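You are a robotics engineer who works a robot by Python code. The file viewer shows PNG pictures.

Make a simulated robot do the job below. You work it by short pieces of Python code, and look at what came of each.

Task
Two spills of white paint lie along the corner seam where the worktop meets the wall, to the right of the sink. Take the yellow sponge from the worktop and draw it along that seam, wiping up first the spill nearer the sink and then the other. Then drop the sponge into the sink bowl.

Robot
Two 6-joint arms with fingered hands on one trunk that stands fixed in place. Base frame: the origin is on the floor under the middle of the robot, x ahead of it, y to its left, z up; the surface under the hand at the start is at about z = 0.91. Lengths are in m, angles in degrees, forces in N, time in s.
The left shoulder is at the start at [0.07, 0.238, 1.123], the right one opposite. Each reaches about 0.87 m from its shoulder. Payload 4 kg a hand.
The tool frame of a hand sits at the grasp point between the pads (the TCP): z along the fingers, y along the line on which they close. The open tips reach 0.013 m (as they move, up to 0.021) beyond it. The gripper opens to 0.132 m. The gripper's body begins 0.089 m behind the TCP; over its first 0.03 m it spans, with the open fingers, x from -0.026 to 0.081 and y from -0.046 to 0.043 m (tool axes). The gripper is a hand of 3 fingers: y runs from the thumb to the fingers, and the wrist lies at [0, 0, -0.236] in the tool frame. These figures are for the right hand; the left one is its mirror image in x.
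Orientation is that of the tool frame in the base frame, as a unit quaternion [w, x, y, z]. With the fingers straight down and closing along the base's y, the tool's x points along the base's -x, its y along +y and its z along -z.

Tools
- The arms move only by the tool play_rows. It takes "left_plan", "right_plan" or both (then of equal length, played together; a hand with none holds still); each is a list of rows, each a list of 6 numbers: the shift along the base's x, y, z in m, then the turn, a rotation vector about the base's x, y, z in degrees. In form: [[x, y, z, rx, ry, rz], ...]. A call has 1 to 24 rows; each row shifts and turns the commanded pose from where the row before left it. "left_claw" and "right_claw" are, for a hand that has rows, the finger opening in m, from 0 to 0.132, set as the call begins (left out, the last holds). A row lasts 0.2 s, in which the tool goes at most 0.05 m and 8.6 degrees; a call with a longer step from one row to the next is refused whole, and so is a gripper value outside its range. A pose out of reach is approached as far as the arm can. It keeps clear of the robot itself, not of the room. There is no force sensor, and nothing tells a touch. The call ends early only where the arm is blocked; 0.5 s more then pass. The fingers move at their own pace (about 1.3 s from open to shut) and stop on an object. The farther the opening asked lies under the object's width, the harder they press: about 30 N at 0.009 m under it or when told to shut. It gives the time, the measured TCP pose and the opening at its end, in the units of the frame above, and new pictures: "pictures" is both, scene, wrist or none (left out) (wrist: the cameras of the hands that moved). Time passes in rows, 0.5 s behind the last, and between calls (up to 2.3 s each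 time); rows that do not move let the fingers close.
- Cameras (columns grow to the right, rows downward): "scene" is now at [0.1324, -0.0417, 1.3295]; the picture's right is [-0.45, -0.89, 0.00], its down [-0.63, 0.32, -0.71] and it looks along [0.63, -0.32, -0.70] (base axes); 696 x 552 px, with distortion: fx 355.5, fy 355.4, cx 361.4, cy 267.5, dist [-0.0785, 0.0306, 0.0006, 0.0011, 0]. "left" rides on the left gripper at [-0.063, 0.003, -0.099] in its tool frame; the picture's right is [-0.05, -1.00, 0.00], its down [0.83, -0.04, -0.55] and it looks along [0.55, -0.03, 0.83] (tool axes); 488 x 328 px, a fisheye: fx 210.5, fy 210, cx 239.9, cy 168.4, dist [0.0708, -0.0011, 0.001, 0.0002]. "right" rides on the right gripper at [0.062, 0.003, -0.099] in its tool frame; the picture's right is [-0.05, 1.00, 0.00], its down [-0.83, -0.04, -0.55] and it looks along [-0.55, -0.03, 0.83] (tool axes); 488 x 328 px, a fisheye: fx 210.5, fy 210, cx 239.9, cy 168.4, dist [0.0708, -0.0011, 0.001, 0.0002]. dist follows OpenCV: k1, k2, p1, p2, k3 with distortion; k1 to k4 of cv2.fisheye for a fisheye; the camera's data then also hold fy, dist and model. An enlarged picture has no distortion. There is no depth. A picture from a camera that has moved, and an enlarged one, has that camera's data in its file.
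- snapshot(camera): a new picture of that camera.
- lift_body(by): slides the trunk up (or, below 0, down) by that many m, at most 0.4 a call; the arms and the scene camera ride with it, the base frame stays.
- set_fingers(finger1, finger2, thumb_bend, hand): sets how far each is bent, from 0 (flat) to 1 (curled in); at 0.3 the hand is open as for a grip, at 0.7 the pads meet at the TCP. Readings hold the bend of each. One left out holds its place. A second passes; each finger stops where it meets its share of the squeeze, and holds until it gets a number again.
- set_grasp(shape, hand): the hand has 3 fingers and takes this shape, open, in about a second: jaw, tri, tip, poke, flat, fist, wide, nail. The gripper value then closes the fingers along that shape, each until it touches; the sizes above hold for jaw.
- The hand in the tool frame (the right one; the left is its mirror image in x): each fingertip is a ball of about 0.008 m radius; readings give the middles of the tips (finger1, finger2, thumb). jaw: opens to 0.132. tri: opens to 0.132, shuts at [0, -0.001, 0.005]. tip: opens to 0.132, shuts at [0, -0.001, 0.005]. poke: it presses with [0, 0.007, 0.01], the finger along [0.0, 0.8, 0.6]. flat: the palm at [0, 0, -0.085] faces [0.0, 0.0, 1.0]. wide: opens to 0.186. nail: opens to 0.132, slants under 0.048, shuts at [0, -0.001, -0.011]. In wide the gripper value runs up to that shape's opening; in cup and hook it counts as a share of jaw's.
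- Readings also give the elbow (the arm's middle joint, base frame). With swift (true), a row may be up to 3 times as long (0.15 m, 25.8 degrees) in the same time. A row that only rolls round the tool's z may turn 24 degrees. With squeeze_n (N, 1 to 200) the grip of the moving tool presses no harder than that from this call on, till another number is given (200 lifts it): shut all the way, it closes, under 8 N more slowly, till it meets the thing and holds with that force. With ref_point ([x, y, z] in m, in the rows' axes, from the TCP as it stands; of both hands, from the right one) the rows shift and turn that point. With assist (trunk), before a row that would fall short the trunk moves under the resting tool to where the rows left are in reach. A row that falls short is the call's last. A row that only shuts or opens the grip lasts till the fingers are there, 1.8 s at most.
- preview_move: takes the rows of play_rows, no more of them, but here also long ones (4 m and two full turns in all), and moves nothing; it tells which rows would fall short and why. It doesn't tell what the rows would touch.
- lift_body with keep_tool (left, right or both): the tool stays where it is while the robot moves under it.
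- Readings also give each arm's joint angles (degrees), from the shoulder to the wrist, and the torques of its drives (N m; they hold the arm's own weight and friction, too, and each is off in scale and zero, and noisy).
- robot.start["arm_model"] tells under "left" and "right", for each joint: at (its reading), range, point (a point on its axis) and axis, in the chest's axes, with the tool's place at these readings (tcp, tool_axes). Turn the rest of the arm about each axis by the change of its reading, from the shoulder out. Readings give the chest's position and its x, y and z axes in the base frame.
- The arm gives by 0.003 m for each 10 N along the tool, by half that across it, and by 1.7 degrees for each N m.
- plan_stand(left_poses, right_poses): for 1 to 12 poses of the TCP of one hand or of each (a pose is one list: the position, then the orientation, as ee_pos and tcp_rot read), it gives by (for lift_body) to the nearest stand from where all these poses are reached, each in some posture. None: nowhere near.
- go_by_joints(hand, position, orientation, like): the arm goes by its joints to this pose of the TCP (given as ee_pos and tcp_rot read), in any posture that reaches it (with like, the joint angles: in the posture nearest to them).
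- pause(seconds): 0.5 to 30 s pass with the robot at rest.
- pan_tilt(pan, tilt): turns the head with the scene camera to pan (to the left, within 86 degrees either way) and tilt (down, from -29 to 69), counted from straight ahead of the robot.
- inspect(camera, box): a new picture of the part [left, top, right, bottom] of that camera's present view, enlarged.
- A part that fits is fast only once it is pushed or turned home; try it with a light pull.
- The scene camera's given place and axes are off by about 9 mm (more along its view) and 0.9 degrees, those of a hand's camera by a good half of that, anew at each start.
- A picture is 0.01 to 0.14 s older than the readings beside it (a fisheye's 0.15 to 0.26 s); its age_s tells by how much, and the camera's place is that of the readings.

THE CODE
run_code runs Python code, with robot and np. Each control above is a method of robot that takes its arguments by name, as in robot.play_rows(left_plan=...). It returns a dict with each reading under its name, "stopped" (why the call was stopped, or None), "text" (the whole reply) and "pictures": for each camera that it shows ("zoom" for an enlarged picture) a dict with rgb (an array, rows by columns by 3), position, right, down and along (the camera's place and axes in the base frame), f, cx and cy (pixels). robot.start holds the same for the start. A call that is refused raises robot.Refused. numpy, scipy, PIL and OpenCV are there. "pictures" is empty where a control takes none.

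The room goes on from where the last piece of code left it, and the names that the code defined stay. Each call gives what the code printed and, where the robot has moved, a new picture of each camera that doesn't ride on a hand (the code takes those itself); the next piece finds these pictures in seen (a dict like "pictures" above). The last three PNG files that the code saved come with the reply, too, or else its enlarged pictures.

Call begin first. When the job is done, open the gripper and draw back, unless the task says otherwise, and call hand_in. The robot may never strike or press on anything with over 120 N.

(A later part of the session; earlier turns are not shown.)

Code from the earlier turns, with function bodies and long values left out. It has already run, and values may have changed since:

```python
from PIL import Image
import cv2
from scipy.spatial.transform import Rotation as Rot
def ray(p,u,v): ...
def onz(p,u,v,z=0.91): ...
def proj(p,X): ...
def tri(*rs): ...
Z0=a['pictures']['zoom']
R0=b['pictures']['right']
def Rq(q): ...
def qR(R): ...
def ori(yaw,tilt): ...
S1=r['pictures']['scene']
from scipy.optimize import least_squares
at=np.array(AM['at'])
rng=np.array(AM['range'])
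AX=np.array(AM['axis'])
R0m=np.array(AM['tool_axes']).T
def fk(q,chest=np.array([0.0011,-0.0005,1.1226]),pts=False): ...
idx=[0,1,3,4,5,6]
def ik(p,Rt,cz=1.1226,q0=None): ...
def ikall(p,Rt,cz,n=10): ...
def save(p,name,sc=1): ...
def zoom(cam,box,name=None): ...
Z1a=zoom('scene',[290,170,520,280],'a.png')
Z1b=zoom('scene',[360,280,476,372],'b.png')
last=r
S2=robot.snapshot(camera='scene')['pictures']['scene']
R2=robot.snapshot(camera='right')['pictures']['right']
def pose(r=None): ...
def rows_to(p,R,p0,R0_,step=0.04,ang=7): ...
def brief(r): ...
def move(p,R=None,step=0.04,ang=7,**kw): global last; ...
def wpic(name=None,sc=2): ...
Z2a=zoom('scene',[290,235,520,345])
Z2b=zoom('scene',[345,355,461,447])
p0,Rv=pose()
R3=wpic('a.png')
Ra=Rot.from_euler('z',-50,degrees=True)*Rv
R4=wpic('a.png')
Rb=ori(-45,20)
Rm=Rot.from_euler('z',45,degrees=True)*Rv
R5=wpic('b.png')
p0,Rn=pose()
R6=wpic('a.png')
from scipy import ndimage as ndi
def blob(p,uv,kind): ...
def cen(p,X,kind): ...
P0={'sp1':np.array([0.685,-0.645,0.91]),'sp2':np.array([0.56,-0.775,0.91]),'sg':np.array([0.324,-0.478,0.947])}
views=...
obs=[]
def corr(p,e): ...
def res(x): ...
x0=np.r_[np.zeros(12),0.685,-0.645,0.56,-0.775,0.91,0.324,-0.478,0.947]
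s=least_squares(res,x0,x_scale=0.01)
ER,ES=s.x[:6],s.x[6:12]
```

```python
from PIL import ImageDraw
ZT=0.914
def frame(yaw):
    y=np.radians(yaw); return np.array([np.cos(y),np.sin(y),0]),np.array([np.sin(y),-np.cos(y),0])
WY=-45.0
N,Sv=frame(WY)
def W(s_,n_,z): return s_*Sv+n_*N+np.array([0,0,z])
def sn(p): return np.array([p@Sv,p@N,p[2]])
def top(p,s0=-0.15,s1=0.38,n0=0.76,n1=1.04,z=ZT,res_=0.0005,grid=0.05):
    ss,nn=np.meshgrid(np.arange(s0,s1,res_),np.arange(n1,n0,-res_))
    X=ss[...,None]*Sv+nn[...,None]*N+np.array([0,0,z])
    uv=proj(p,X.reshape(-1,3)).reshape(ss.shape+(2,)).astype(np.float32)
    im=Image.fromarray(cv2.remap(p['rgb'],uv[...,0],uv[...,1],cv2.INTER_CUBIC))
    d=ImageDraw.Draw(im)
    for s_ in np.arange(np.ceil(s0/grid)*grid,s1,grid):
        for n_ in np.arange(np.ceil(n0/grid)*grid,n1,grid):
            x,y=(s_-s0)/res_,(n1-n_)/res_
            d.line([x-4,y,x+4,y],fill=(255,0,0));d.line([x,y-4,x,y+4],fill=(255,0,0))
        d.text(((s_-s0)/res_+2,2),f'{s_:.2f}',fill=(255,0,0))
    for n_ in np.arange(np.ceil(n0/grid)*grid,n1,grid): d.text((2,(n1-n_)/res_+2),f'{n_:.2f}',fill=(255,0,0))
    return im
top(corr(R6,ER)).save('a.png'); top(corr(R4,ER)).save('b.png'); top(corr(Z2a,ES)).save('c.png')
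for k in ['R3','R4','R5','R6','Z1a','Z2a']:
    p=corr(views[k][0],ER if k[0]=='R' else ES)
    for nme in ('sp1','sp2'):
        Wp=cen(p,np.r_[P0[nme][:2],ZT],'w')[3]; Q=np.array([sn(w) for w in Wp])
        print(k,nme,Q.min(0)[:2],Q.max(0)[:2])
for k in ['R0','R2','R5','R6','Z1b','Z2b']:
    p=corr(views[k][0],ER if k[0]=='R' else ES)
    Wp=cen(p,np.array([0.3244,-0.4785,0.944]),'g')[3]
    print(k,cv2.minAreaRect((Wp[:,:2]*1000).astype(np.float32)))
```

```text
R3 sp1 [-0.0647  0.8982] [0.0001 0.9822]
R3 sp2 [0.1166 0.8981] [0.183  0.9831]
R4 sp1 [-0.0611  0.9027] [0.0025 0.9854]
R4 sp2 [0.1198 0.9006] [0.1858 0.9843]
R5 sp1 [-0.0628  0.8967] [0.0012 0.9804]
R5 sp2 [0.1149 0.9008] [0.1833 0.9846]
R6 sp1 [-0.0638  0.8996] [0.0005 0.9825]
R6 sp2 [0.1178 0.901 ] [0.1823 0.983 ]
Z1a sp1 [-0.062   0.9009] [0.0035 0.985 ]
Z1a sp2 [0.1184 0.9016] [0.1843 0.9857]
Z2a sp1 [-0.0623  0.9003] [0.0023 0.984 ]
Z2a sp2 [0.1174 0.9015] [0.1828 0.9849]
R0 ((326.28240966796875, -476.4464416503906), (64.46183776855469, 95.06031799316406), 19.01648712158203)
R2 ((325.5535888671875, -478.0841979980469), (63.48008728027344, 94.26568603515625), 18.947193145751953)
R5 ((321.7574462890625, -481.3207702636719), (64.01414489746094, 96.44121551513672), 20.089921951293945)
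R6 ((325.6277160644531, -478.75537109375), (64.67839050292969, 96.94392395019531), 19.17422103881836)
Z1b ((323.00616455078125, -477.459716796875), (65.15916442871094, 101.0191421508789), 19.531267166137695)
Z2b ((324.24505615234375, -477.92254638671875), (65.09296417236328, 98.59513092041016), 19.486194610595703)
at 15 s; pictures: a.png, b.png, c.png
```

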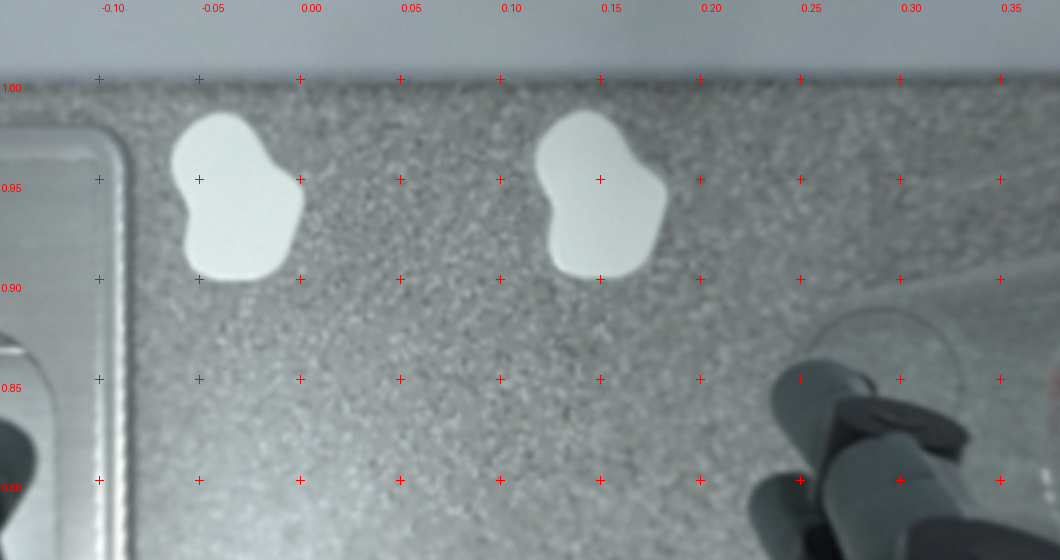

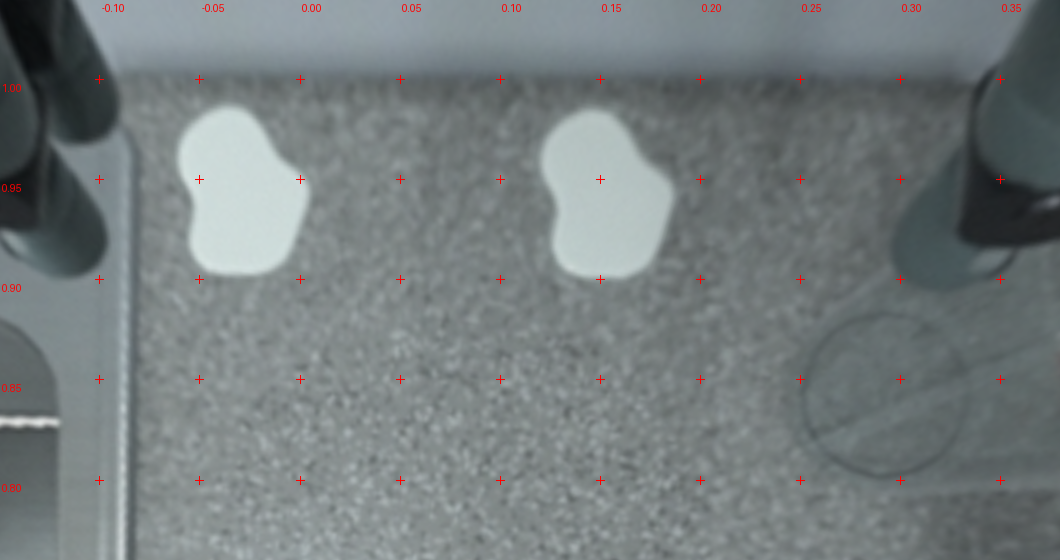

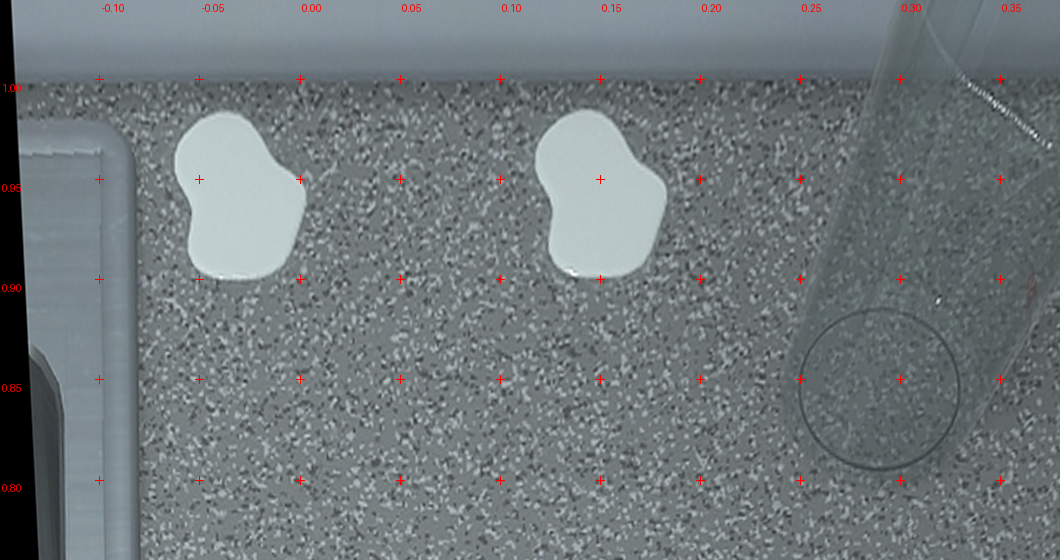

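```python
def overlay(p,curves,name,sc=1,enh=True):
    im=p['rgb'].astype(float)
    if enh:
        g=cv2.GaussianBlur(im,(0,0),25); im=np.clip((im-g)*2.5+128,0,255)
    im=Image.fromarray(im.astype(np.uint8)); im=im.resize((int(im.width*sc),int(im.height*sc)),Image.LANCZOS); d=ImageDraw.Draw(im)
    for c in curves:
        for u,v in (proj(p,c)+0.5)*sc: d.ellipse([u-1,v-1,u+1,v+1],fill=(255,0,0))
    im.save(name)
def circ(s_,n_,z,r_): return np.array([W(s_+r_*np.cos(a_),n_+r_*np.sin(a_),z) for a_ in np.linspace(0,2*np.pi,24,endpoint=False)])
Zj=zoom('scene',[405,235,520,335])
cs=[circ(0.29,0.845,0.914,0.047),circ(0.29,0.845,1.065,0.056)]
overlay(corr(Zj,ES),cs,'a.png'); overlay(corr(Z1a,ES),cs,'b.png',1.3); overlay(corr(R3,ER),cs,'c.png',2)
```

```text
at 15 s; pictures: a.png, b.png, c.png
```

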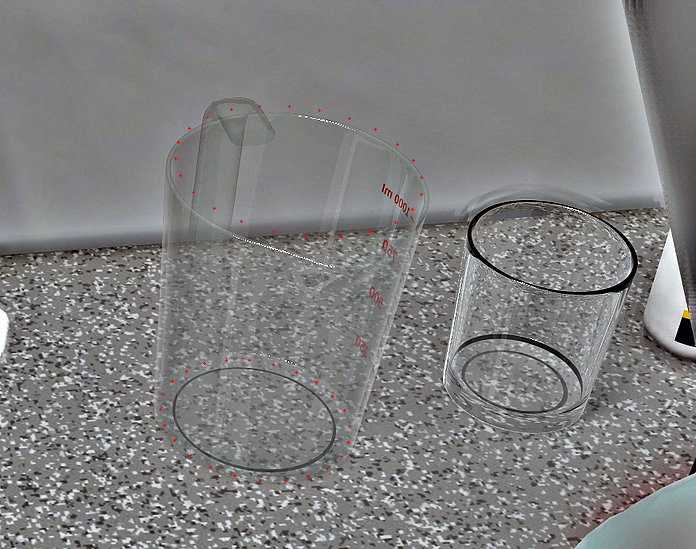

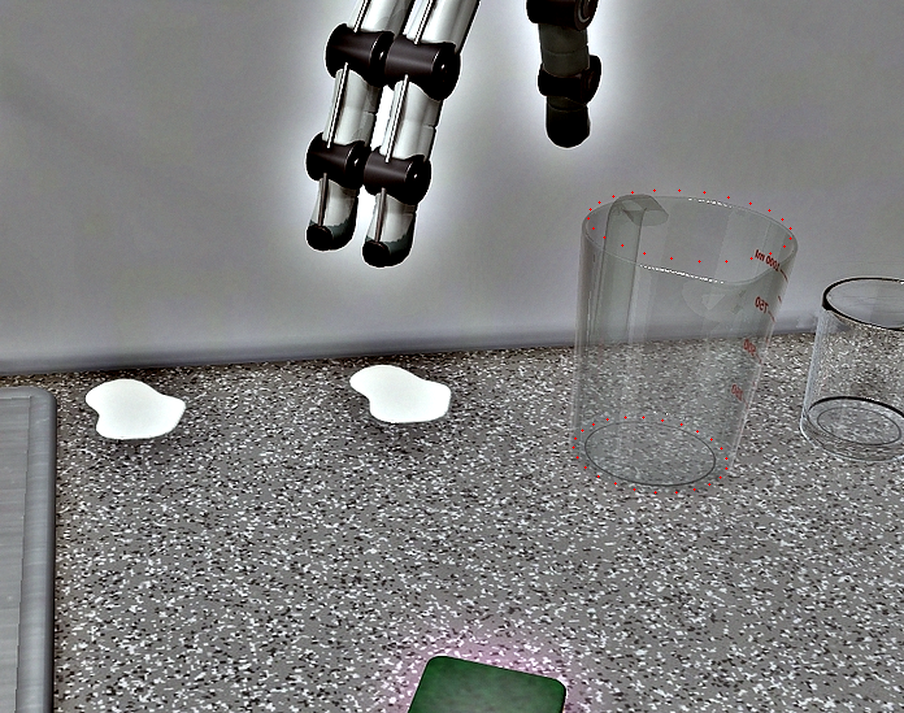

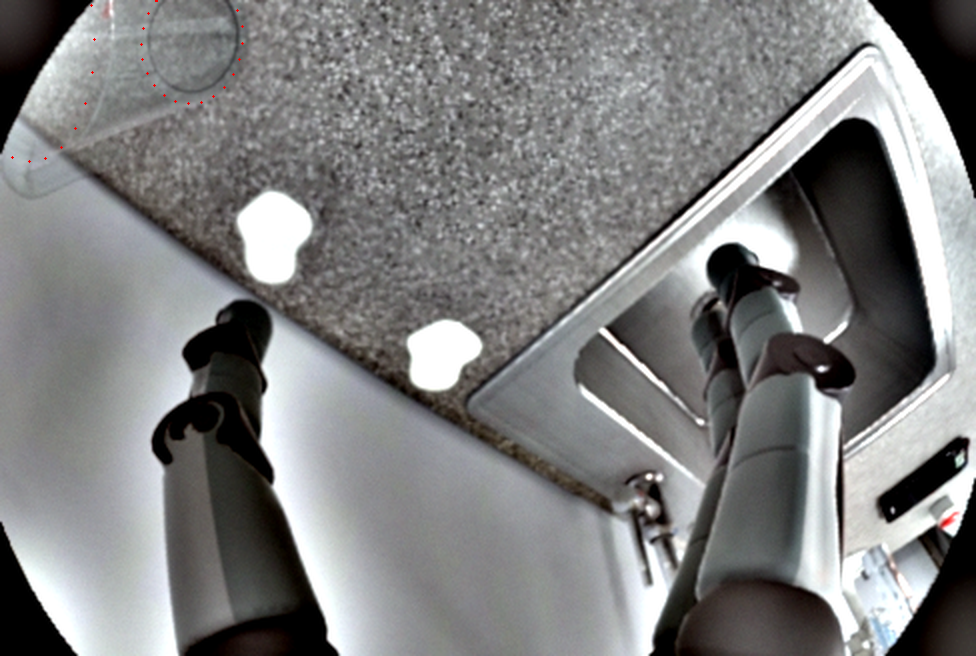

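```python
def Rax(i,q): return Rot.from_rotvec(AX[i]/np.linalg.norm(AX[i])*np.radians(q-at[i])).as_matrix()
def wrap(a): return (a+180)%360-180
def iks(p,Rt,cz):
    ch=np.array([0.0018,-0.0014,cz]); Rm_=Rt.as_matrix()
    w=np.array(p)-0.2363*Rm_[:,2]; out={}
    for fam,seed in (('up',[-30,125,70]),('dn',[30,55,70])):
        def f(x): return fk([x[0],x[1],0,x[2],0,0,0],ch,True)[2][5]-w
        lo,hi=([-180,90,0],[180,180,179]) if fam=='up' else ([-180,0,0],[180,90,179])
        s_=least_squares(f,seed,bounds=(lo,hi),x_scale=50)
        if np.linalg.norm(s_.fun)>0.001: continue
        a3=s_.x; Rr=Rax(0,a3[0])@Rax(1,a3[1])@Rax(3,a3[2])
        best=None
        for sd in ([-50,60,0],[130,60,0],[40,60,120],[-140,60,-120]):
            g=lambda x: Rot.from_matrix(Rr@Rax(4,x[0])@Rax(5,x[1])@Rax(6,x[2])@R0m@Rm_.T).as_rotvec()
            t_=least_squares(g,sd,x_scale=50)
            if np.linalg.norm(t_.fun)<0.003: best=wrap(t_.x);break
        if best is None: continue
        for wv in (best,wrap(np.array([best[0]+180,-best[1],best[2]+180]))):
            q=np.array([a3[0],a3[1],0,a3[2],*wv]); m=np.minimum(q-rng[:,0],rng[:,1]-q)[idx].min()
            out[fam+('+' if wv[1]>0 else '-')]=(q,m,fk(q,ch,True)[2][3])
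    return out
def oriB(y,t): return ori(y,t)*Rot.from_euler('z',180,degrees=True)
def show(o,mm=0): return {k:(np.round(v[0][idx]).astype(int).tolist(),int(v[1]),round(float(v[2][2]),2)) for k,v in o.items() if v[1]>mm}
G=np.array([0.3244,-0.4785,0.932])
for nm,of in (('A',ori),('B',oriB)):
  for t in (28,35,42):
    for cz in (1.3,1.39,1.48):
        print(nm,t,cz,'grasp',show(iks(G,of(-70.7,t),cz)))
for nm,of in (('A',ori),('B',oriB)):
  for t in (28,35,42):
    for cz in (1.15,1.25):
        print(nm,t,cz,'sp1',show(iks(W(-0.048,0.945,0.932),of(-45,t),cz),-2),'\n           sp2',show(iks(W(0.175,0.945,0.932),of(-45,t),cz)))
```

```text
A 28 1.3 grasp {}
A 28 1.39 grasp {}
A 28 1.48 grasp {}
A 35 1.3 grasp {'up+': ([-46, 104, 136, -146, 78, 54], 8, 1.33), 'up-': ([-46, 104, 136, 34, -78, -126], 8, 1.33), 'dn+': ([-34, 76, 136, -155, 93, 30], 8, 1.22), 'dn-': ([-34, 76, 136, 25, -93, -150], 8, 1.22)}
A 35 1.39 grasp {}
A 35 1.48 grasp {}
A 42 1.3 grasp {'up+': ([-58, 127, 136, -146, 76, 79], 7, 1.38), 'up-': ([-58, 127, 136, 34, -76, -101], 7, 1.38), 'dn-': ([-29, 52, 136, 3, -102, -170], 2, 1.12)}
A 42 1.39 grasp {}
A 42 1.48 grasp {'dn+': ([-25, 20, 105, 155, 72, -3], 8, 1.2)}
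B 28 1.3 grasp {}
B 28 1.39 grasp {'dn-': ([-29, 50, 123, 15, -87, 8], 21, 1.2)}
B 28 1.48 grasp {'dn-': ([-25, 32, 107, 1, -76, -4], 36, 1.22)}
B 35 1.3 grasp {'up+': ([-46, 104, 136, -146, 78, -126], 8, 1.33), 'up-': ([-46, 104, 136, 34, -78, 54], 8, 1.33), 'dn-': ([-34, 76, 136, 25, -93, 30], 8, 1.22), 'dn+': ([-34, 76, 136, -155, 93, -150], 8, 1.22)}
B 35 1.39 grasp {'dn-': ([-29, 40, 123, 0, -89, 2], 20, 1.16)}
B 35 1.48 grasp {'dn-': ([-25, 26, 107, -12, -75, -4], 37, 1.21)}
B 42 1.3 grasp {'up+': ([-58, 127, 136, -146, 76, -101], 7, 1.38), 'up-': ([-58, 127, 136, 34, -76, 79], 7, 1.38), 'dn-': ([-29, 52, 136, 3, -102, 10], 7, 1.12)}
B 42 1.39 grasp {'dn-': ([-29, 31, 122, -15, -88, -3], 21, 1.13)}
B 42 1.48 grasp {'dn-': ([-25, 20, 105, -25, -72, -3], 38, 1.2)}
A 28 1.15 sp1 {'dn-': ([79, 30, 17, -2, -71, 107], 15, 1.13)} 
           sp2 {'up+': ([-60, 125, 40, -28, 43, -85], 6, 1.22), 'up-': ([-60, 125, 40, 152, -43, 95], 6, 1.22), 'dn+': ([56, 55, 40, -154, 79, -86], 10, 1.07), 'dn-': ([56, 55, 40, 26, -79, 94], 35, 1.07)}
A 28 1.25 sp1 {} 
           sp2 {'dn+': ([50, 52, 32, -151, 66, -87], 13, 1.15), 'dn-': ([50, 52, 32, 29, -66, 93], 30, 1.15)}
A 35 1.15 sp1 {'dn-': ([63, 32, 42, 2, -76, 111], 39, 1.05)} 
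           sp2 {'up+': ([-49, 120, 54, -51, 32, -71], 16, 1.23), 'up-': ([-49, 120, 54, 129, -32, 109], 16, 1.23), 'dn+': ([41, 60, 54, -145, 74, -77], 19, 1.05), 'dn-': ([41, 60, 54, 35, -74, 103], 41, 1.05)}
A 35 1.25 sp1 {'dn-': ([58, 30, 33, 2, -62, 113], 31, 1.13)} 
           sp2 {'dn+': ([34, 55, 47, -144, 61, -78], 19, 1.12), 'dn-': ([34, 55, 47, 36, -61, 102], 45, 1.12)}
A 42 1.15 sp1 {'up+': ([-64, 148, 54, -55, 25, -36], 0, 1.24), 'up-': ([-64, 148, 54, 125, -25, 144], 0, 1.24), 'dn-': ([54, 32, 54, 2, -73, 114], 41, 1.02)} 
           sp2 {'up+': ([-42, 115, 63, -78, 25, -50], 24, 1.23), 'up-': ([-42, 115, 63, 102, -25, 130], 24, 1.23), 'dn+': ([28, 65, 63, -139, 65, -68], 24, 1.04), 'dn-': ([28, 65, 63, 41, -65, 112], 49, 1.04)}
A 42 1.25 sp1 {'dn-': ([49, 30, 46, 1, -60, 118], 43, 1.09)} 
           sp2 {'dn+': ([23, 58, 56, -143, 54, -69], 21, 1.11), 'dn-': ([23, 58, 56, 37, -54, 111], 54, 1.11)}
B 28 1.15 sp1 {'dn-': ([79, 30, 17, -2, -71, -73], 15, 1.13)} 
           sp2 {'up+': ([-60, 125, 40, -28, 43, 95], 6, 1.22), 'up-': ([-60, 125, 40, 152, -43, -85], 6, 1.22), 'dn+': ([56, 55, 40, -154, 79, 94], 10, 1.07), 'dn-': ([56, 55, 40, 26, -79, -86], 35, 1.07)}
B 28 1.25 sp1 {} 
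           sp2 {'dn+': ([50, 52, 32, -151, 66, 93], 13, 1.15), 'dn-': ([50, 52, 32, 29, -66, -87], 30, 1.15)}
B 35 1.15 sp1 {'dn-': ([63, 32, 42, 2, -76, -69], 39, 1.05)} 
           sp2 {'up+': ([-49, 120, 54, -51, 32, 109], 16, 1.23), 'up-': ([-49, 120, 54, 129, -32, -71], 16, 1.23), 'dn+': ([41, 60, 54, -145, 74, 103], 19, 1.05), 'dn-': ([41, 60, 54, 35, -74, -77], 41, 1.05)}
B 35 1.25 sp1 {'dn-': ([58, 30, 33, 2, -62, -67], 31, 1.13)} 
           sp2 {'dn+': ([34, 55, 47, -144, 61, 102], 19, 1.12), 'dn-': ([34, 55, 47, 36, -61, -78], 45, 1.12)}
B 42 1.15 sp1 {'up+': ([-64, 148, 54, -55, 25, 144], 0, 1.24), 'up-': ([-64, 148, 54, 125, -25, -36], 0, 1.24), 'dn-': ([54, 32, 54, 2, -73, -66], 41, 1.02)} 
           sp2 {'up+': ([-42, 115, 63, -78, 25, 130], 24, 1.23), 'up-': ([-42, 115, 63, 102, -25, -50], 24, 1.23), 'dn+': ([28, 65, 63, -139, 65, 112], 24, 1.04), 'dn-': ([28, 65, 63, 41, -65, -68], 49, 1.04)}
B 42 1.25 sp1 {'dn-': ([49, 30, 46, 1, -60, -62], 43, 1.09)} 
           sp2 {'dn+': ([23, 58, 56, -143, 54, 111], 21, 1.11), 'dn-': ([23, 58, 56, 37, -54, -69], 54, 1.11)}
at 15 s; pictures: none, as the robot has not moved
```

```python
move([0.44,-0.50,1.16],ori(-45,25))
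last=robot.lift_body(by=0.10); brief(last)
cz=last['chest position'][2]
qs=np.array(last['right_joint angles'])
Rg=oriB(-70.7,34)
for tgt in ([0.36,-0.52,1.15],[0.40,-0.54,1.18],[0.34,-0.50,1.10]):
    o=iks(np.array(tgt),Rg,cz); print(tgt,show(o))
    if 'dn-' in o:
        qe=o['dn-'][0]
        for a_ in np.linspace(0,1,7):
            p_,R_,P_=fk(qs+(qe-qs)*a_,np.array([0,0,cz]),True); print('   ',p_,sn(p_)[:2],'elbow',P_[3])
```

```text
t 16.6 stop None pos [0.4704, -0.5338, 1.1488] rot [0.079, 0.904, -0.374, 0.189] gap 0.1317 
 q [10.5, 84.9, 0.0, 112.1, -112.6, 92.0, -25.1] tq [7.18, 14.37, -0.79, -0.07, -0.58, -0.37, -0.2] elbow [0.1038, -0.557, 1.3075] cz 1.3254
t 18.4 stop None pos [0.472, -0.5348, 1.2486] rot [0.079, 0.904, -0.374, 0.189] gap 0.1317 
 q [10.4, 84.7, 0.0, 112.0, -112.8, 92.0, -25.2] tq [6.8, 14.77, -0.86, 0.04, -0.39, -0.42, -0.14] elbow [0.1059, -0.5576, 1.4051] cz 1.427
[0.36, -0.52, 1.15] {}
[0.4, -0.54, 1.18] {}
[0.34, -0.5, 1.1] {}
at 18 s; pictures: scene
```

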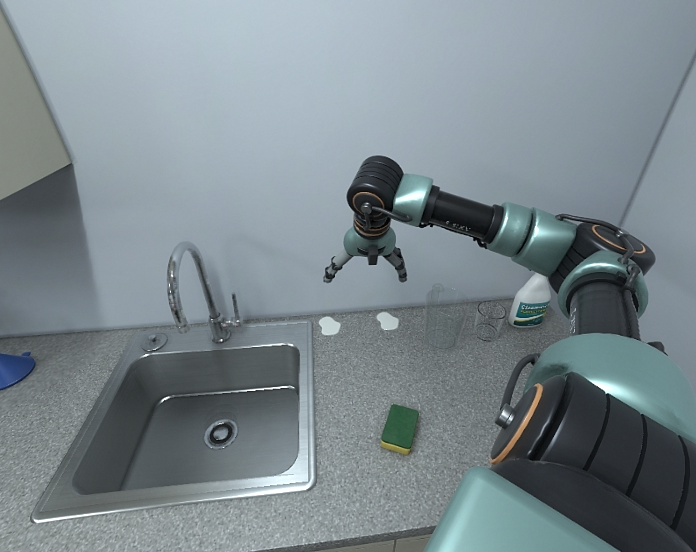

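```python
def brief(r):
    extra=[l for l in r['text'].split('\n') if not l.startswith(('left_','right_','clock','chest','head','trunk travel'))]
    print('t',r['clock'],'stop',r['stopped'],'pos',r['right_ee_pos'],'sn',sn(np.array(r['right_ee_pos']))[:2],'rot',r['right_tcp_rot'],'gap',r['right_finger_gap'],'\n q',r['right_joint angles'],'tq',r['right_joint torques'],'elbow',r['right_elbow'],'cz',r['chest position'][2],*extra)
qs=np.array(last['right_joint angles'])
for tgt,y,t in (([0.50,-0.45,1.16],-45,45),([0.46,-0.50,1.15],-55,45),([0.45,-0.50,1.12],-55,36)):
    o=iks(np.array(tgt),oriB(y,t),cz); print(tgt,show(o))
    if 'dn-' in o:
        qe=o['dn-'][0]
        for a_ in np.linspace(0,1,7):
            p_,R_,P_=fk(qs+(qe-qs)*a_,np.array([0,0,cz]),True); print('   ',p_,sn(p_)[:2],'elbow',P_[3])
```

```text
[0.5, -0.45, 1.16] {'up-': ([-41, 144, 126, 41, -53, 55], 3, 1.6), 'up+': ([-41, 144, 126, -139, 53, -125], 3, 1.6), 'dn-': ([5, 36, 126, 2, -100, -37], 14, 1.17)}
    [ 0.4676 -0.5339  1.2511] [0.0469 0.7081] elbow [ 0.1036 -0.5564  1.404 ]
    [ 0.5451 -0.3655  1.264 ] [-0.1269  0.6439] elbow [ 0.1105 -0.5491  1.3596]
    [ 0.5806 -0.2769  1.3738] [-0.2148  0.6063] elbow [ 0.1159 -0.5357  1.3164]
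    [ 0.5984 -0.3194  1.4687] [-0.1973  0.649 ] elbow [ 0.1195 -0.5163  1.2753]
    [ 0.6058 -0.4278  1.4482] [-0.1259  0.7308] elbow [ 0.1215 -0.4914  1.2371]
    [ 0.581  -0.4886  1.3133] [-0.0654  0.7564] elbow [ 0.1218 -0.4614  1.2027]
    [ 0.4983 -0.4485  1.16  ] [-0.0352  0.6695] elbow [ 0.1207 -0.4271  1.1728]
[0.46, -0.5, 1.15] {'up-': ([-38, 126, 127, 41, -64, 47], 17, 1.56), 'up+': ([-38, 126, 127, -139, 64, -133], 17, 1.56), 'dn-': ([-4, 54, 127, 12, -99, -16], 15, 1.24)}
    [ 0.4676 -0.5339  1.2511] [0.0469 0.7081] elbow [ 0.1036 -0.5564  1.404 ]
    [ 0.5368 -0.3718  1.2589] [-0.1167  0.6425] elbow [ 0.1066 -0.5524  1.3741]
    [ 0.5725 -0.2833  1.3552] [-0.2045  0.6051] elbow [ 0.1073 -0.5459  1.3445]
    [ 0.5982 -0.3197  1.4406] [-0.1969  0.6491] elbow [ 0.1055 -0.5367  1.3154]
    [ 0.6086 -0.4276  1.4207] [-0.128   0.7327] elbow [ 0.1014 -0.5252  1.2873]
    [ 0.5694 -0.5056  1.2933] [-0.0451  0.7601] elbow [ 0.0951 -0.5112  1.2606]
    [ 0.4583 -0.4985  1.1499] [0.0285 0.6765] elbow [ 0.0867 -0.495   1.2356]
[0.45, -0.5, 1.12] {'up-': ([-37, 121, 123, 48, -58, 37], 20, 1.54), 'up+': ([-37, 121, 123, -132, 58, -143], 20, 1.54), 'dn-': ([-6, 59, 123, 25, -96, -12], 19, 1.26), 'dn+': ([-6, 59, 123, -155, 96, 168], 3, 1.26)}
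    [ 0.4676 -0.5339  1.2511] [0.0469 0.7081] elbow [ 0.1036 -0.5564  1.404 ]
    [ 0.532  -0.3734  1.2572] [-0.1121  0.6402] elbow [ 0.1056 -0.5534  1.3792]
    [ 0.5701 -0.289   1.3498] [-0.1988  0.6074] elbow [ 0.1054 -0.5486  1.3545]
    [ 0.604  -0.3295  1.4267] [-0.1941  0.6601] elbow [ 0.103  -0.5422  1.3302]
    [ 0.6191 -0.4377  1.3943] [-0.1283  0.7473] elbow [ 0.0983 -0.5341  1.3065]
    [ 0.5736 -0.5109  1.2583] [-0.0443  0.7669] elbow [ 0.0916 -0.5243  1.2837]
    [ 0.4483 -0.4985  1.1199] [0.0355 0.6695] elbow [ 0.083  -0.5131  1.2622]
at 18 s; pictures: none, as the robot has not moved
```

```python
tip,e=tri(ray(corr(S1,ES),137,199),ray(corr(S2,ES),170,293),ray(corr(R2,ER),675/2,520/2)); print('spout tip',tip,sn(tip),e)
tp,e=tri(ray(corr(S1,ES),135,101),ray(corr(S2,ES),172,204)); print('spout top',tp,sn(tp),e)
tgt=np.array([0.45,-0.50,1.14]); Rt=oriB(-55,36)
o=iks(tgt,Rt,cz); print(show(o))
try:
    last=robot.go_by_joints(hand='right',position=tgt.tolist(),orientation=qR(Rt),like=o['dn-'][0].tolist()); brief(last)
    CP,CR=tgt.copy(),Rt
except robot.Refused as e: print('refused',e)
```

```text
spout tip [ 0.7765 -0.268   1.1507] [-0.3596  0.7386  1.1507] [0.0299, 0.0324, 0.0619]
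spout top [ 0.8345 -0.3486  1.2672] [-0.3435  0.8366  1.2672] [0.0056, 0.0056]
{'up-': ([-32, 117, 125, 50, -62, 31], 19, 1.53), 'up+': ([-32, 117, 125, -130, 62, -149], 19, 1.53), 'dn-': ([-4, 63, 125, 29, -97, -10], 18, 1.28), 'dn+': ([-4, 63, 125, -151, 97, 170], 1, 1.28)}
t 25.3 stop None pos [0.4514, -0.4997, 1.1401] sn [0.0342 0.6725] rot [0.271, 0.442, 0.843, -0.142] gap 0.1318 
 q [-4.1, 64.0, 0.0, 124.9, 29.8, -97.0, -9.0] tq [6.28, 12.35, -0.9, 2.39, -0.73, -0.26, -0.19] elbow [0.0899, -0.5279, 1.2856] cz 1.4269
at 25 s; pictures: scene
```

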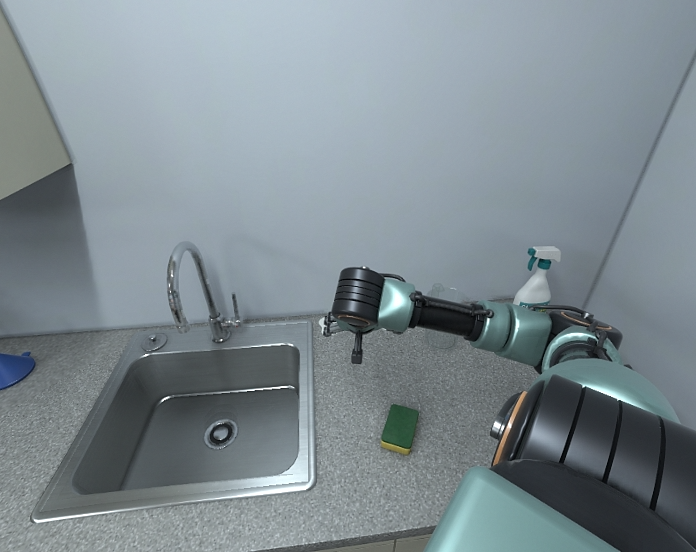

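```python
def go(p,R=None,step=0.03,ang=6,check=True,**kw):
    global last,CP,CR
    R=CR if R is None else R
    rows=rows_to(p,R,CP,CR,step,ang)
    for i in range(0,len(rows),24):
        ch=rows[i:i+24]
        if check:
            tx=robot.preview_move(right_plan=ch)['text']
            if 'every row is in reach' not in tx: print('NOT MOVED:',tx); return None
        last=robot.play_rows(right_plan=ch,**kw)
        for r_ in ch:
            CP=CP+np.array(r_[:3]); CR=Rot.from_rotvec(r_[3:],degrees=True)*CR
        if last['stopped']: print('STOPPED'); break
    brief(last); pm,Rm_=pose(); print(' err(s,n,z) mm',sn(pm-CP)*1000,'rot err',(Rm_*CR.inv()).as_rotvec(degrees=True)); return last
def grip(w,n=1,**kw):
    global last
    last=robot.play_rows(right_plan=[[0]*6]*n,right_claw=w,**kw); print('gap',last['right_finger_gap'],last['right_fingertips'],last['right_bend'],last['stopped']); return last
grip(0.062); Rw=wpic('a.png')
grip(0.095)
Rg=oriB(-70.7,34)
hG=frame(-70.7)[0]
print(show(iks(np.array([0.3244,-0.4785,1.02]),Rg,1.48)),show(iks(np.array([0.3244,-0.4785,0.99]),Rg,1.48)),show(iks(np.array([0.3244,-0.4785,0.935]),Rg,1.48)))
```

```text
gap 0.0591 [[0.0121, 0.0373, 0.0061], [-0.0113, 0.0359, 0.006], [0.0002, -0.0394, 0.0046]] [0.52, 0.52, 0.52] None
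gap 0.0941 [[0.0126, 0.0551, 0.005], [-0.0115, 0.055, 0.0062], [0.0005, -0.0573, 0.0052]] [0.42, 0.42, 0.42] None
{'dn-': ([-29, 41, 123, 1, -89, 3], 21, 1.25)} {'dn-': ([-28, 35, 118, -3, -84, -1], 26, 1.23)} {'dn-': ([-25, 27, 108, -10, -76, -4], 36, 1.21)}
at 28 s; pictures: scene, a.png
```

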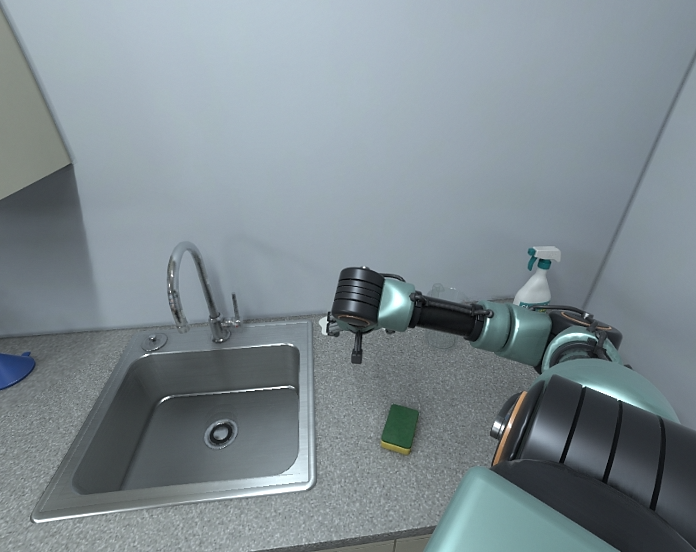

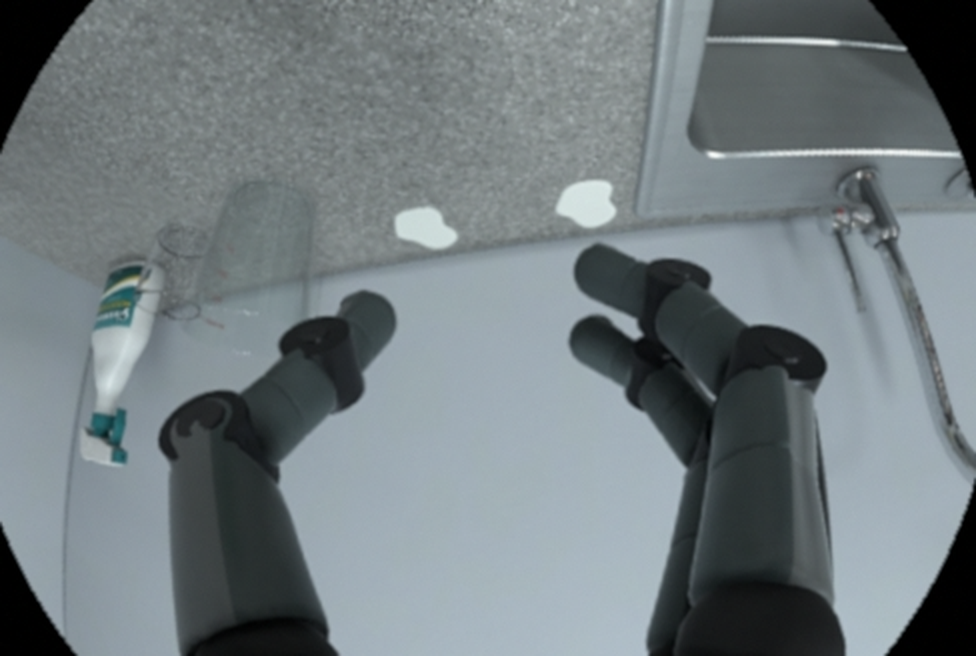

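```python
pz=corr(Z1b,ES)
bpt=onz(pz,275,430,ZT)
for h_ in (0.028,0.03,0.032,0.034,0.036): print(h_,proj(pz,bpt+[0,0,h_]))
last=robot.lift_body(by=0.05); CP=CP+[0,0,0.05]; brief(last)
go([0.40,-0.49,1.08],oriB(-62,35))
zg=Rg.as_matrix()[:,2]
go(np.array([0.3244,-0.4785,1.0])-0.02*hG,Rg)
R7=wpic('a.png')
r=robot.pan_tilt(pan=-58,tilt=55); last=r
```

```text
0.028 [[282.1871 357.1392]]
0.03 [[282.7153 351.7838]]
0.032 [[283.2456 346.4077]]
0.034 [[283.778  341.0108]]
0.036 [[284.3124 335.5928]]
t 29.6 stop None pos [0.4504, -0.5, 1.1897] sn [0.0351 0.672 ] rot [0.274, 0.441, 0.843, -0.143] gap 0.0942 
 q [-4.2, 64.3, 0.0, 124.9, 30.0, -96.9, -8.8] tq [5.41, 12.93, -0.86, 2.42, -0.57, -0.11, -0.11] elbow [0.0899, -0.5273, 1.3339] cz 1.4758
t 31.2 stop None pos [0.3989, -0.4913, 1.0816] sn [0.0653 0.6295] rot [0.258, 0.49, 0.818, -0.157] gap 0.0942 
 q [-17.0, 49.2, 0.0, 122.7, 11.5, -92.3, -6.3] tq [4.26, 11.17, -0.86, 3.62, -0.54, -0.27, -0.15] elbow [0.0375, -0.4797, 1.2671] cz 1.4758 right joints allow a turn about the tool's z of: [170.0, -160.0]
 err(s,n,z) mm [1.6971 0.1414 1.6   ] rot err [-0.2393  0.1329  0.0825]
t 33.3 stop None pos [0.318, -0.4603, 0.9993] sn [0.1006 0.5503] rot [0.238, 0.552, 0.78, -0.17] gap 0.0942 
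 q [-28.7, 33.7, 0.0, 122.3, -5.0, -88.1, -1.4] tq [0.66, 8.63, -0.88, 4.74, -0.54, -0.24, -0.09] elbow [-0.0313, -0.4165, 1.2259] cz 1.4758 right joints allow a turn about the tool's z of: [170.0, -170.0]
 err(s,n,z) mm [ 0.3293  0.6267 -0.7   ] rot err [-0.0808  0.1205  0.0836]
at 35 s; pictures: scene, a.png
```

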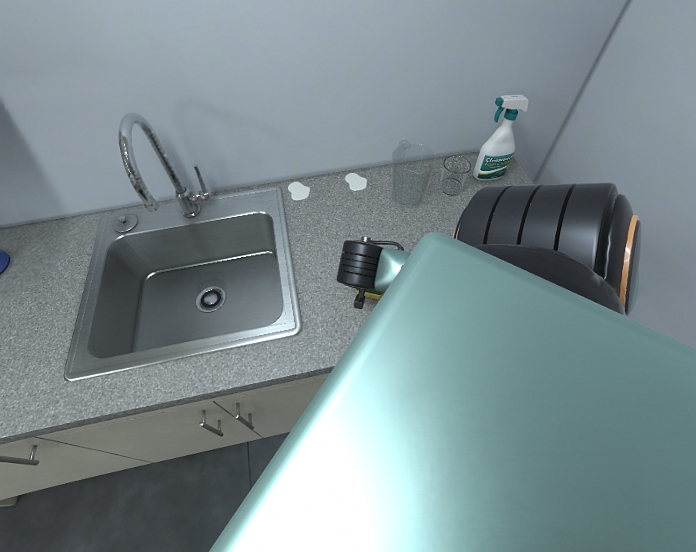

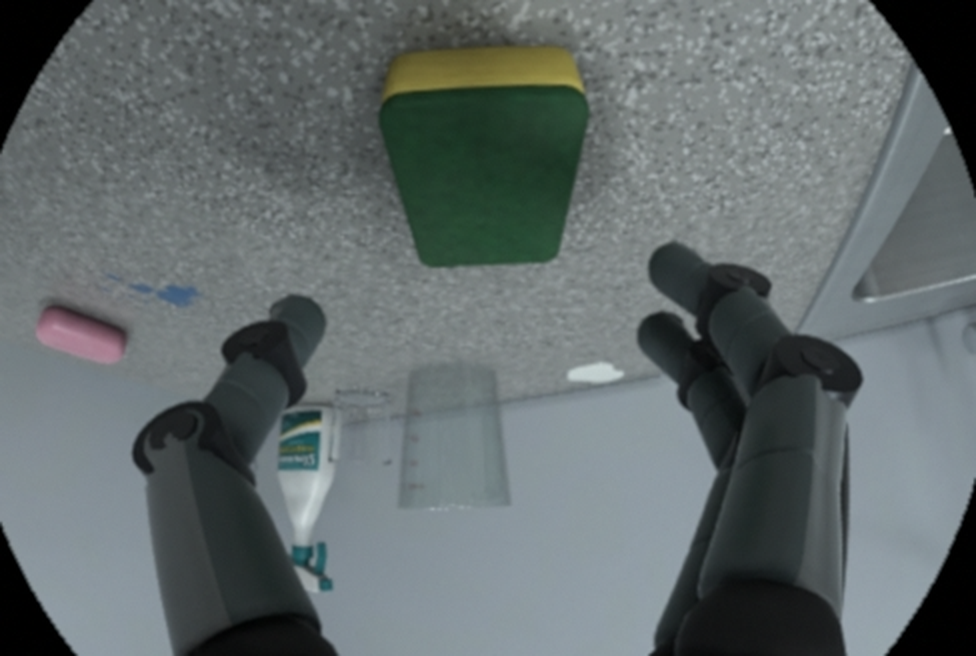

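```python
go(np.array([0.3244,-0.4785,0.968])-0.008*hG,Rg,step=0.015)
R8=wpic()
def box(c,yaw,ztop,L=0.096,Wd=0.064,H=0.032,rr=0.007):
    h,s_=frame(yaw); pts=[]
    for sx,sy,a0 in ((1,1,0),(-1,1,90),(-1,-1,180),(1,-1,270)):
        for a_ in np.radians(np.linspace(a0,a0+90,4)):
            pts.append(h*(sx*(L/2-rr)+rr*np.cos(a_))+s_*(sy*(Wd/2-rr)+rr*np.sin(a_)))
    pts=np.array(pts); full=[]
    for i in range(len(pts)):
        a_,b_=pts[i],pts[(i+1)%len(pts)]; n_=max(1,int(np.linalg.norm(b_-a_)/0.008))
        full+=[a_+(b_-a_)*k/n_ for k in range(n_)]
    full=np.array(full)+[c[0],c[1],0]
    return [full+[0,0,ztop],full+[0,0,ztop-H]]
bx=box([0.3244,-0.4785],-70.7,0.944)
overlay(corr(R7,ER),bx,'a.png',2,False); overlay(corr(R8,ER),bx,'b.png',2,False)
ft=np.array(last['right_fingertips']); pm,Rm_=pose(); print(pm+Rm_.apply(ft)); print(proj(corr(R8,ER),pm+Rm_.apply(ft))*2, proj(R8,pm+Rm_.apply(ft))*2)
```

```text
t 35.5 stop None pos [0.3225, -0.472, 0.9669] sn [0.1057 0.5618] rot [0.238, 0.553, 0.78, -0.171] gap 0.0942 
 q [-27.4, 30.9, 0.0, 115.3, -7.0, -82.0, -2.7] tq [1.11, 7.58, -0.84, 4.75, -0.66, -0.2, -0.17] elbow [-0.0289, -0.4028, 1.2172] cz 1.4758 right joints allow a turn about the tool's z of: [170.0, -170.0]
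 err(s,n,z) mm [ 0.2166  1.2689 -1.1   ] rot err [-0.1428  0.1644 -0.0332]
[[ 0.372  -0.4466  0.9555]
 [ 0.3787 -0.4661  0.968 ]
 [ 0.2692 -0.4933  0.9625]]
[[661.6777 262.5247]
 [648.0288 328.2798]
 [299.1011 314.5656]] [[673.5043 277.2886]
 [657.7841 343.7443]
 [298.3784 328.6242]]
at 36 s; pictures: scene, a.png, b.png
```

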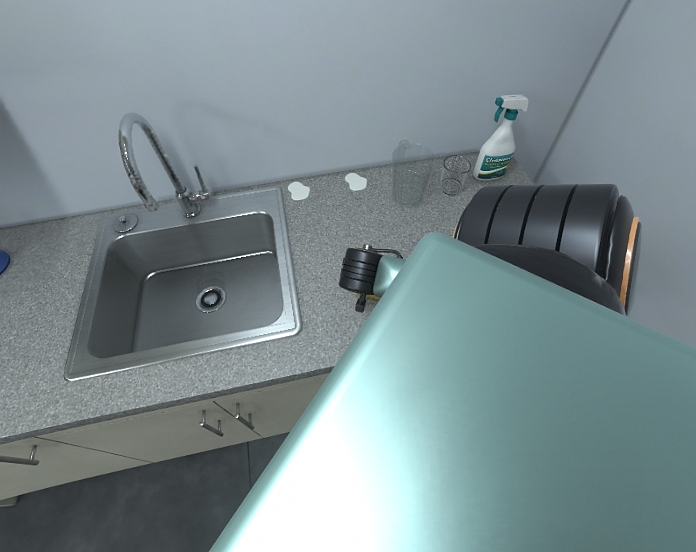

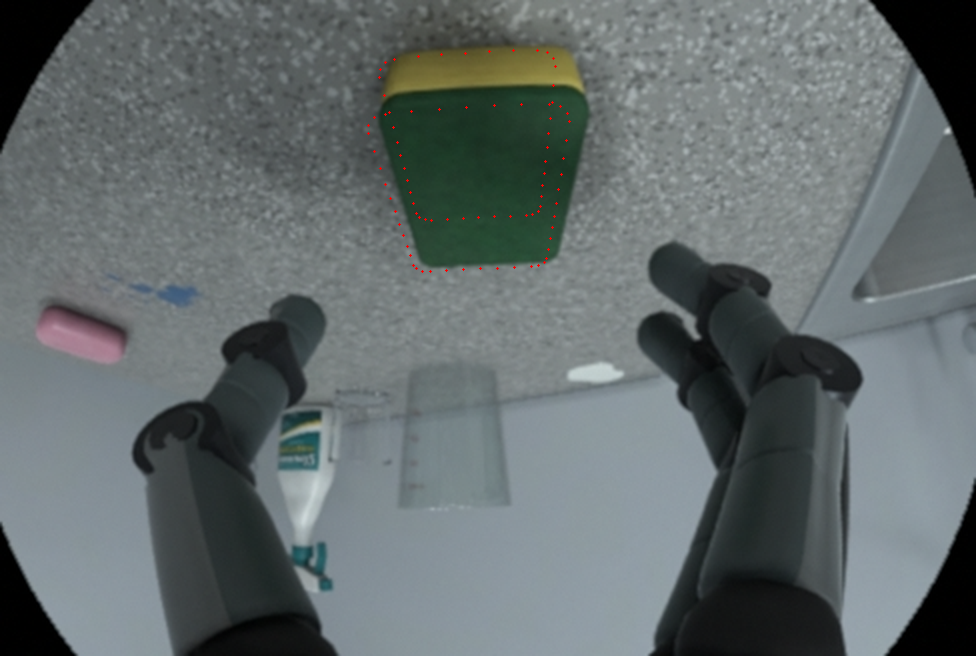

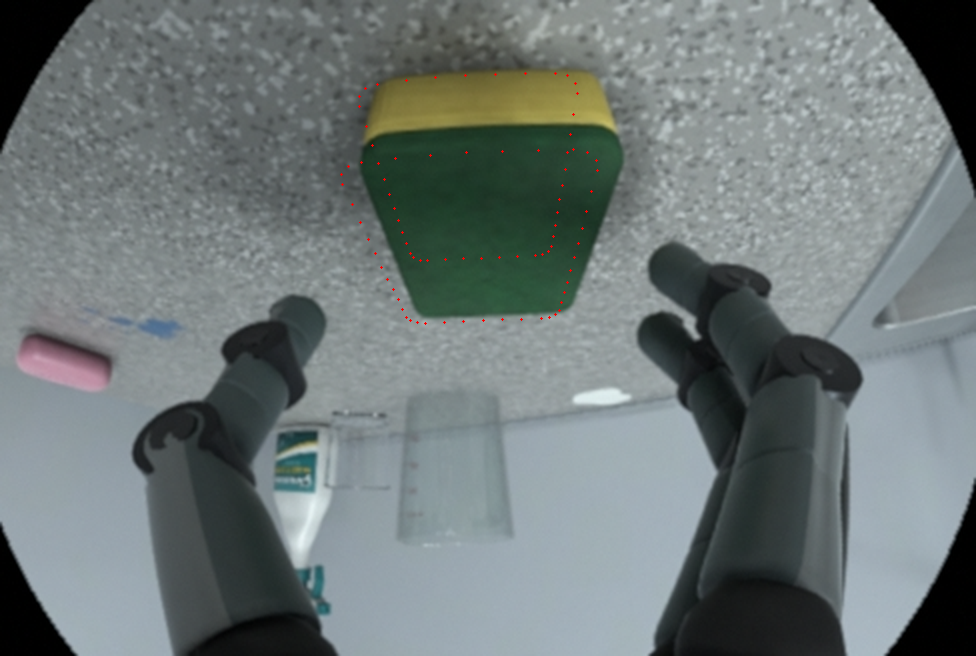

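```python
def spmask(p,uv):
    im=p['rgb'].astype(float)
    sat=(im[...,1]-np.minimum(im[...,0],im[...,2]))/(im[...,1]+5)
    m=(sat>0.22)&(im[...,1]>im[...,2]*1.08)
    m=ndi.binary_fill_holes(ndi.binary_closing(ndi.binary_opening(m),iterations=2))
    L,n=ndi.label(m); return L==L[int(uv[1]),int(uv[0])]
def sil(p,X):
    m=spmask(p,proj(p,X)[0]); vv,uu=np.nonzero(m); return (np.stack([uu,vv],1)@DIRS.T).max(0)+0.3
DIRS=np.array([[np.cos(a_),np.sin(a_)] for a_ in np.linspace(0,2*np.pi,24,endpoint=False)])
def spmodel(L,Wd,H,rr=0.007,e=0.002):
    pts=[]
    for z,ins in ((0,e),(e,0),(H-e,0),(H,e)):
        b_=box([0,0],0,z,L-2*ins,Wd-2*ins,0,rr-ins)[0] if False else None
        c=[]
        for sx,sy,a0 in ((1,1,0),(-1,1,90),(-1,-1,180),(1,-1,270)):
            for a_ in np.radians(np.linspace(a0,a0+90,5)):
                c.append([sx*(L/2-rr)+(rr-ins)*np.cos(a_),sy*(Wd/2-rr)+(rr-ins)*np.sin(a_),z])
        c=np.array(c); mid=[c[i]+(c[(i+1)%20]-c[i])*k for i in (4,9,14,19) for k in (.25,.5,.75)]
        pts+=list(c)+mid
    return np.array(pts)
views['R7']=(R7,[]);views['R8']=(R8,[]);views['Rw']=(Rw,[])
SG={k:sil(corr(views[k][0],ER if k[0]=='R' else ES),np.array([0.3244,-0.4785,0.944])) for k in ['R0','R2','R5','R6','R7','R8','Z0','Z1b','Z2b']}
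obs2=[o for o in obs if o[1]!='sg']
for nme in ('sp1','sp2'): obs2.append(('Rw',nme,cen(corr(Rw,ER),np.r_[P0[nme][:2],ZT],'w')[0],0))
ftw=pm+Rm_.apply(np.array([[0.012,0.055,0.0057],[-0.012,0.055,0.0057],[0,-0.057,0.005]])); ftuv=np.array([[671,265],[660,333],[303,318]])/2-0.5
keys=list(views)
def res2(x):
    er,es=x[:6],x[6:12]; zt=x[16]
    P={'sp1':np.r_[x[12:14],zt+.0005],'sp2':np.r_[x[14:16],zt+.0005]}
    M=Rot.from_euler('z',x[19]).apply(spmodel(*x[20:23]))+[x[17],x[18],zt]
    nu=x[23:].reshape(-1,6)
    cam={k:corr(views[k][0],(er if k[0]=='R' else es)+nu[i]) for i,k in enumerate(keys)}
    out=[]
    for k,nme,uv,A in obs2:
        p=cam[k]; out+=list((proj(p,P[nme])[0]-uv)/(0.4 if k[0]=='R' else 1.0))
    for k,sv in SG.items():
        out+=list(((proj(cam[k],M)@DIRS.T).max(0)-sv)/(2 if k[0]=='R' else 3))
    out+=list((proj(corr(R8,er),ftw)-ftuv).ravel()/1.0)
    out+=list(er[:3]/0.004)+list(er[3:]/0.007)+list(es[:3]/0.008)+list(es[3:]/0.013)+list((nu/[.0012,.0012,.0012,.003,.003,.003]).ravel())
    return np.array(out)
x0=np.r_[ER,ES,0.686,-0.641,0.559,-0.769,0.914,0.324,-0.478,np.radians(-70.7),.096,.064,.032,np.zeros(6*len(keys))]
s2=least_squares(res2,x0,x_scale=0.01,max_nfev=12)
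print(s2.x[:23],np.degrees(s2.x[19]),s2.cost); print(np.sqrt(np.diag(np.linalg.inv(s2.jac.T@s2.jac)))[:23])
print(dict(zip(keys,np.round(s2.x[23:].reshape(-1,6)*1000,1).tolist())))
```

```text
[-0.0004  0.003  -0.0004 -0.0086  0.0012  0.0077 -0.0104  0.0066 -0.0053
 -0.0033  0.001   0.      0.6874 -0.6413  0.56   -0.7688  0.9109  0.3266
 -0.4769 -1.235   0.0938  0.0642  0.033 ] -70.75879445917519 30.079184058478212
[0.0007 0.0005 0.0008 0.0026 0.003  0.0031 0.0033 0.0029 0.0029 0.0035
 0.0041 0.0038 0.0012 0.001  0.001  0.0012 0.0014 0.0008 0.0009 0.0061
 0.0011 0.0005 0.0012]
{'R0': [0.1, -0.3, -0.4, 0.6, 1.5, -1.9], 'R2': [0.3, 0.3, -0.4, -1.0, 1.9, -1.3], 'R3': [-0.5, 0.0, 0.3, 0.1, -1.0, -0.6], 'R4': [1.8, -1.5, -0.1, 3.3, 4.3, -3.0], 'R5': [-0.1, 0.1, 0.1, -1.1, -6.0, 8.6], 'R6': [0.3, -0.3, 0.1, 0.1, 0.2, 1.3], 'Z0': [-0.1, 0.1, -0.3, 0.4, 0.2, -0.5], 'Z1a': [-0.0, 0.0, -0.1, -0.3, -0.2, -0.0], 'Z1b': [-0.2, -0.1, 0.2, 0.3, -0.5, 0.4], 'Z2a': [0.1, 0.0, -0.1, -0.2, 0.4, 0.1], 'Z2b': [0.0, 0.1, 0.0, -0.5, 0.2, 0.0], 'R7': [-0.3, 0.2, 1.1, -0.5, -0.3, -0.1], 'R8': [-1.0, 0.7, -0.2, -0.9, -0.3, -0.3], 'Rw': [0.1, 0.5, 0.4, -1.7, 0.6, -0.5]}
at 36 s; pictures: none, as the robot has not moved
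```

```python
ER,ES=s2.x[:6],s2.x[6:12]; ZT=0.911
SC=np.array([0.3266,-0.4769,0])
Gp=SC-0.006*hG+[0,0,0.9355]
go(Gp+[0,0,0.02],Rg,step=0.01)
go(Gp,Rg,step=0.006)
R9=wpic()
overlay(corr(R9,ER),box(SC,-70.7,0.944,0.094,0.064,0.033),'a.png',2,False)
pm,Rm_=pose(); print(pm+Rm_.apply(np.array(last['right_fingertips'])))
```

```text
t 36.3 stop None pos [0.3244, -0.4707, 0.9551] sn [0.1034 0.5622] rot [0.238, 0.552, 0.78, -0.17] gap 0.0942 
 q [-26.4, 28.9, 0.0, 112.9, -8.4, -80.3, -3.8] tq [0.87, 7.25, -0.89, 4.52, -0.68, -0.14, -0.18] elbow [-0.0277, -0.3927, 1.2136] cz 1.4758 right joints allow a turn about the tool's z of: [170.0, -160.0]
 err(s,n,z) mm [-0.2265 -0.5332 -0.4   ] rot err [-0.0808  0.1205  0.0836]
t 37.4 stop None pos [0.3259, -0.4711, 0.9343] sn [0.1027 0.5636] rot [0.238, 0.552, 0.78, -0.17] gap 0.0942 
 q [-25.4, 26.1, 0.0, 109.1, -10.7, -77.1, -4.6] tq [0.65, 6.92, -0.86, 4.82, -0.69, -0.13, -0.17] elbow [-0.026, -0.382, 1.2033] cz 1.4758 right joints allow a turn about the tool's z of: [170.0, -160.0]
 err(s,n,z) mm [-1.0043  0.8103 -1.2   ] rot err [-0.0808  0.1205  0.0836]
[[ 0.3753 -0.4456  0.923 ]
 [ 0.3821 -0.4651  0.9355]
 [ 0.2727 -0.4925  0.9299]]
at 37 s; pictures: scene, a.png
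```

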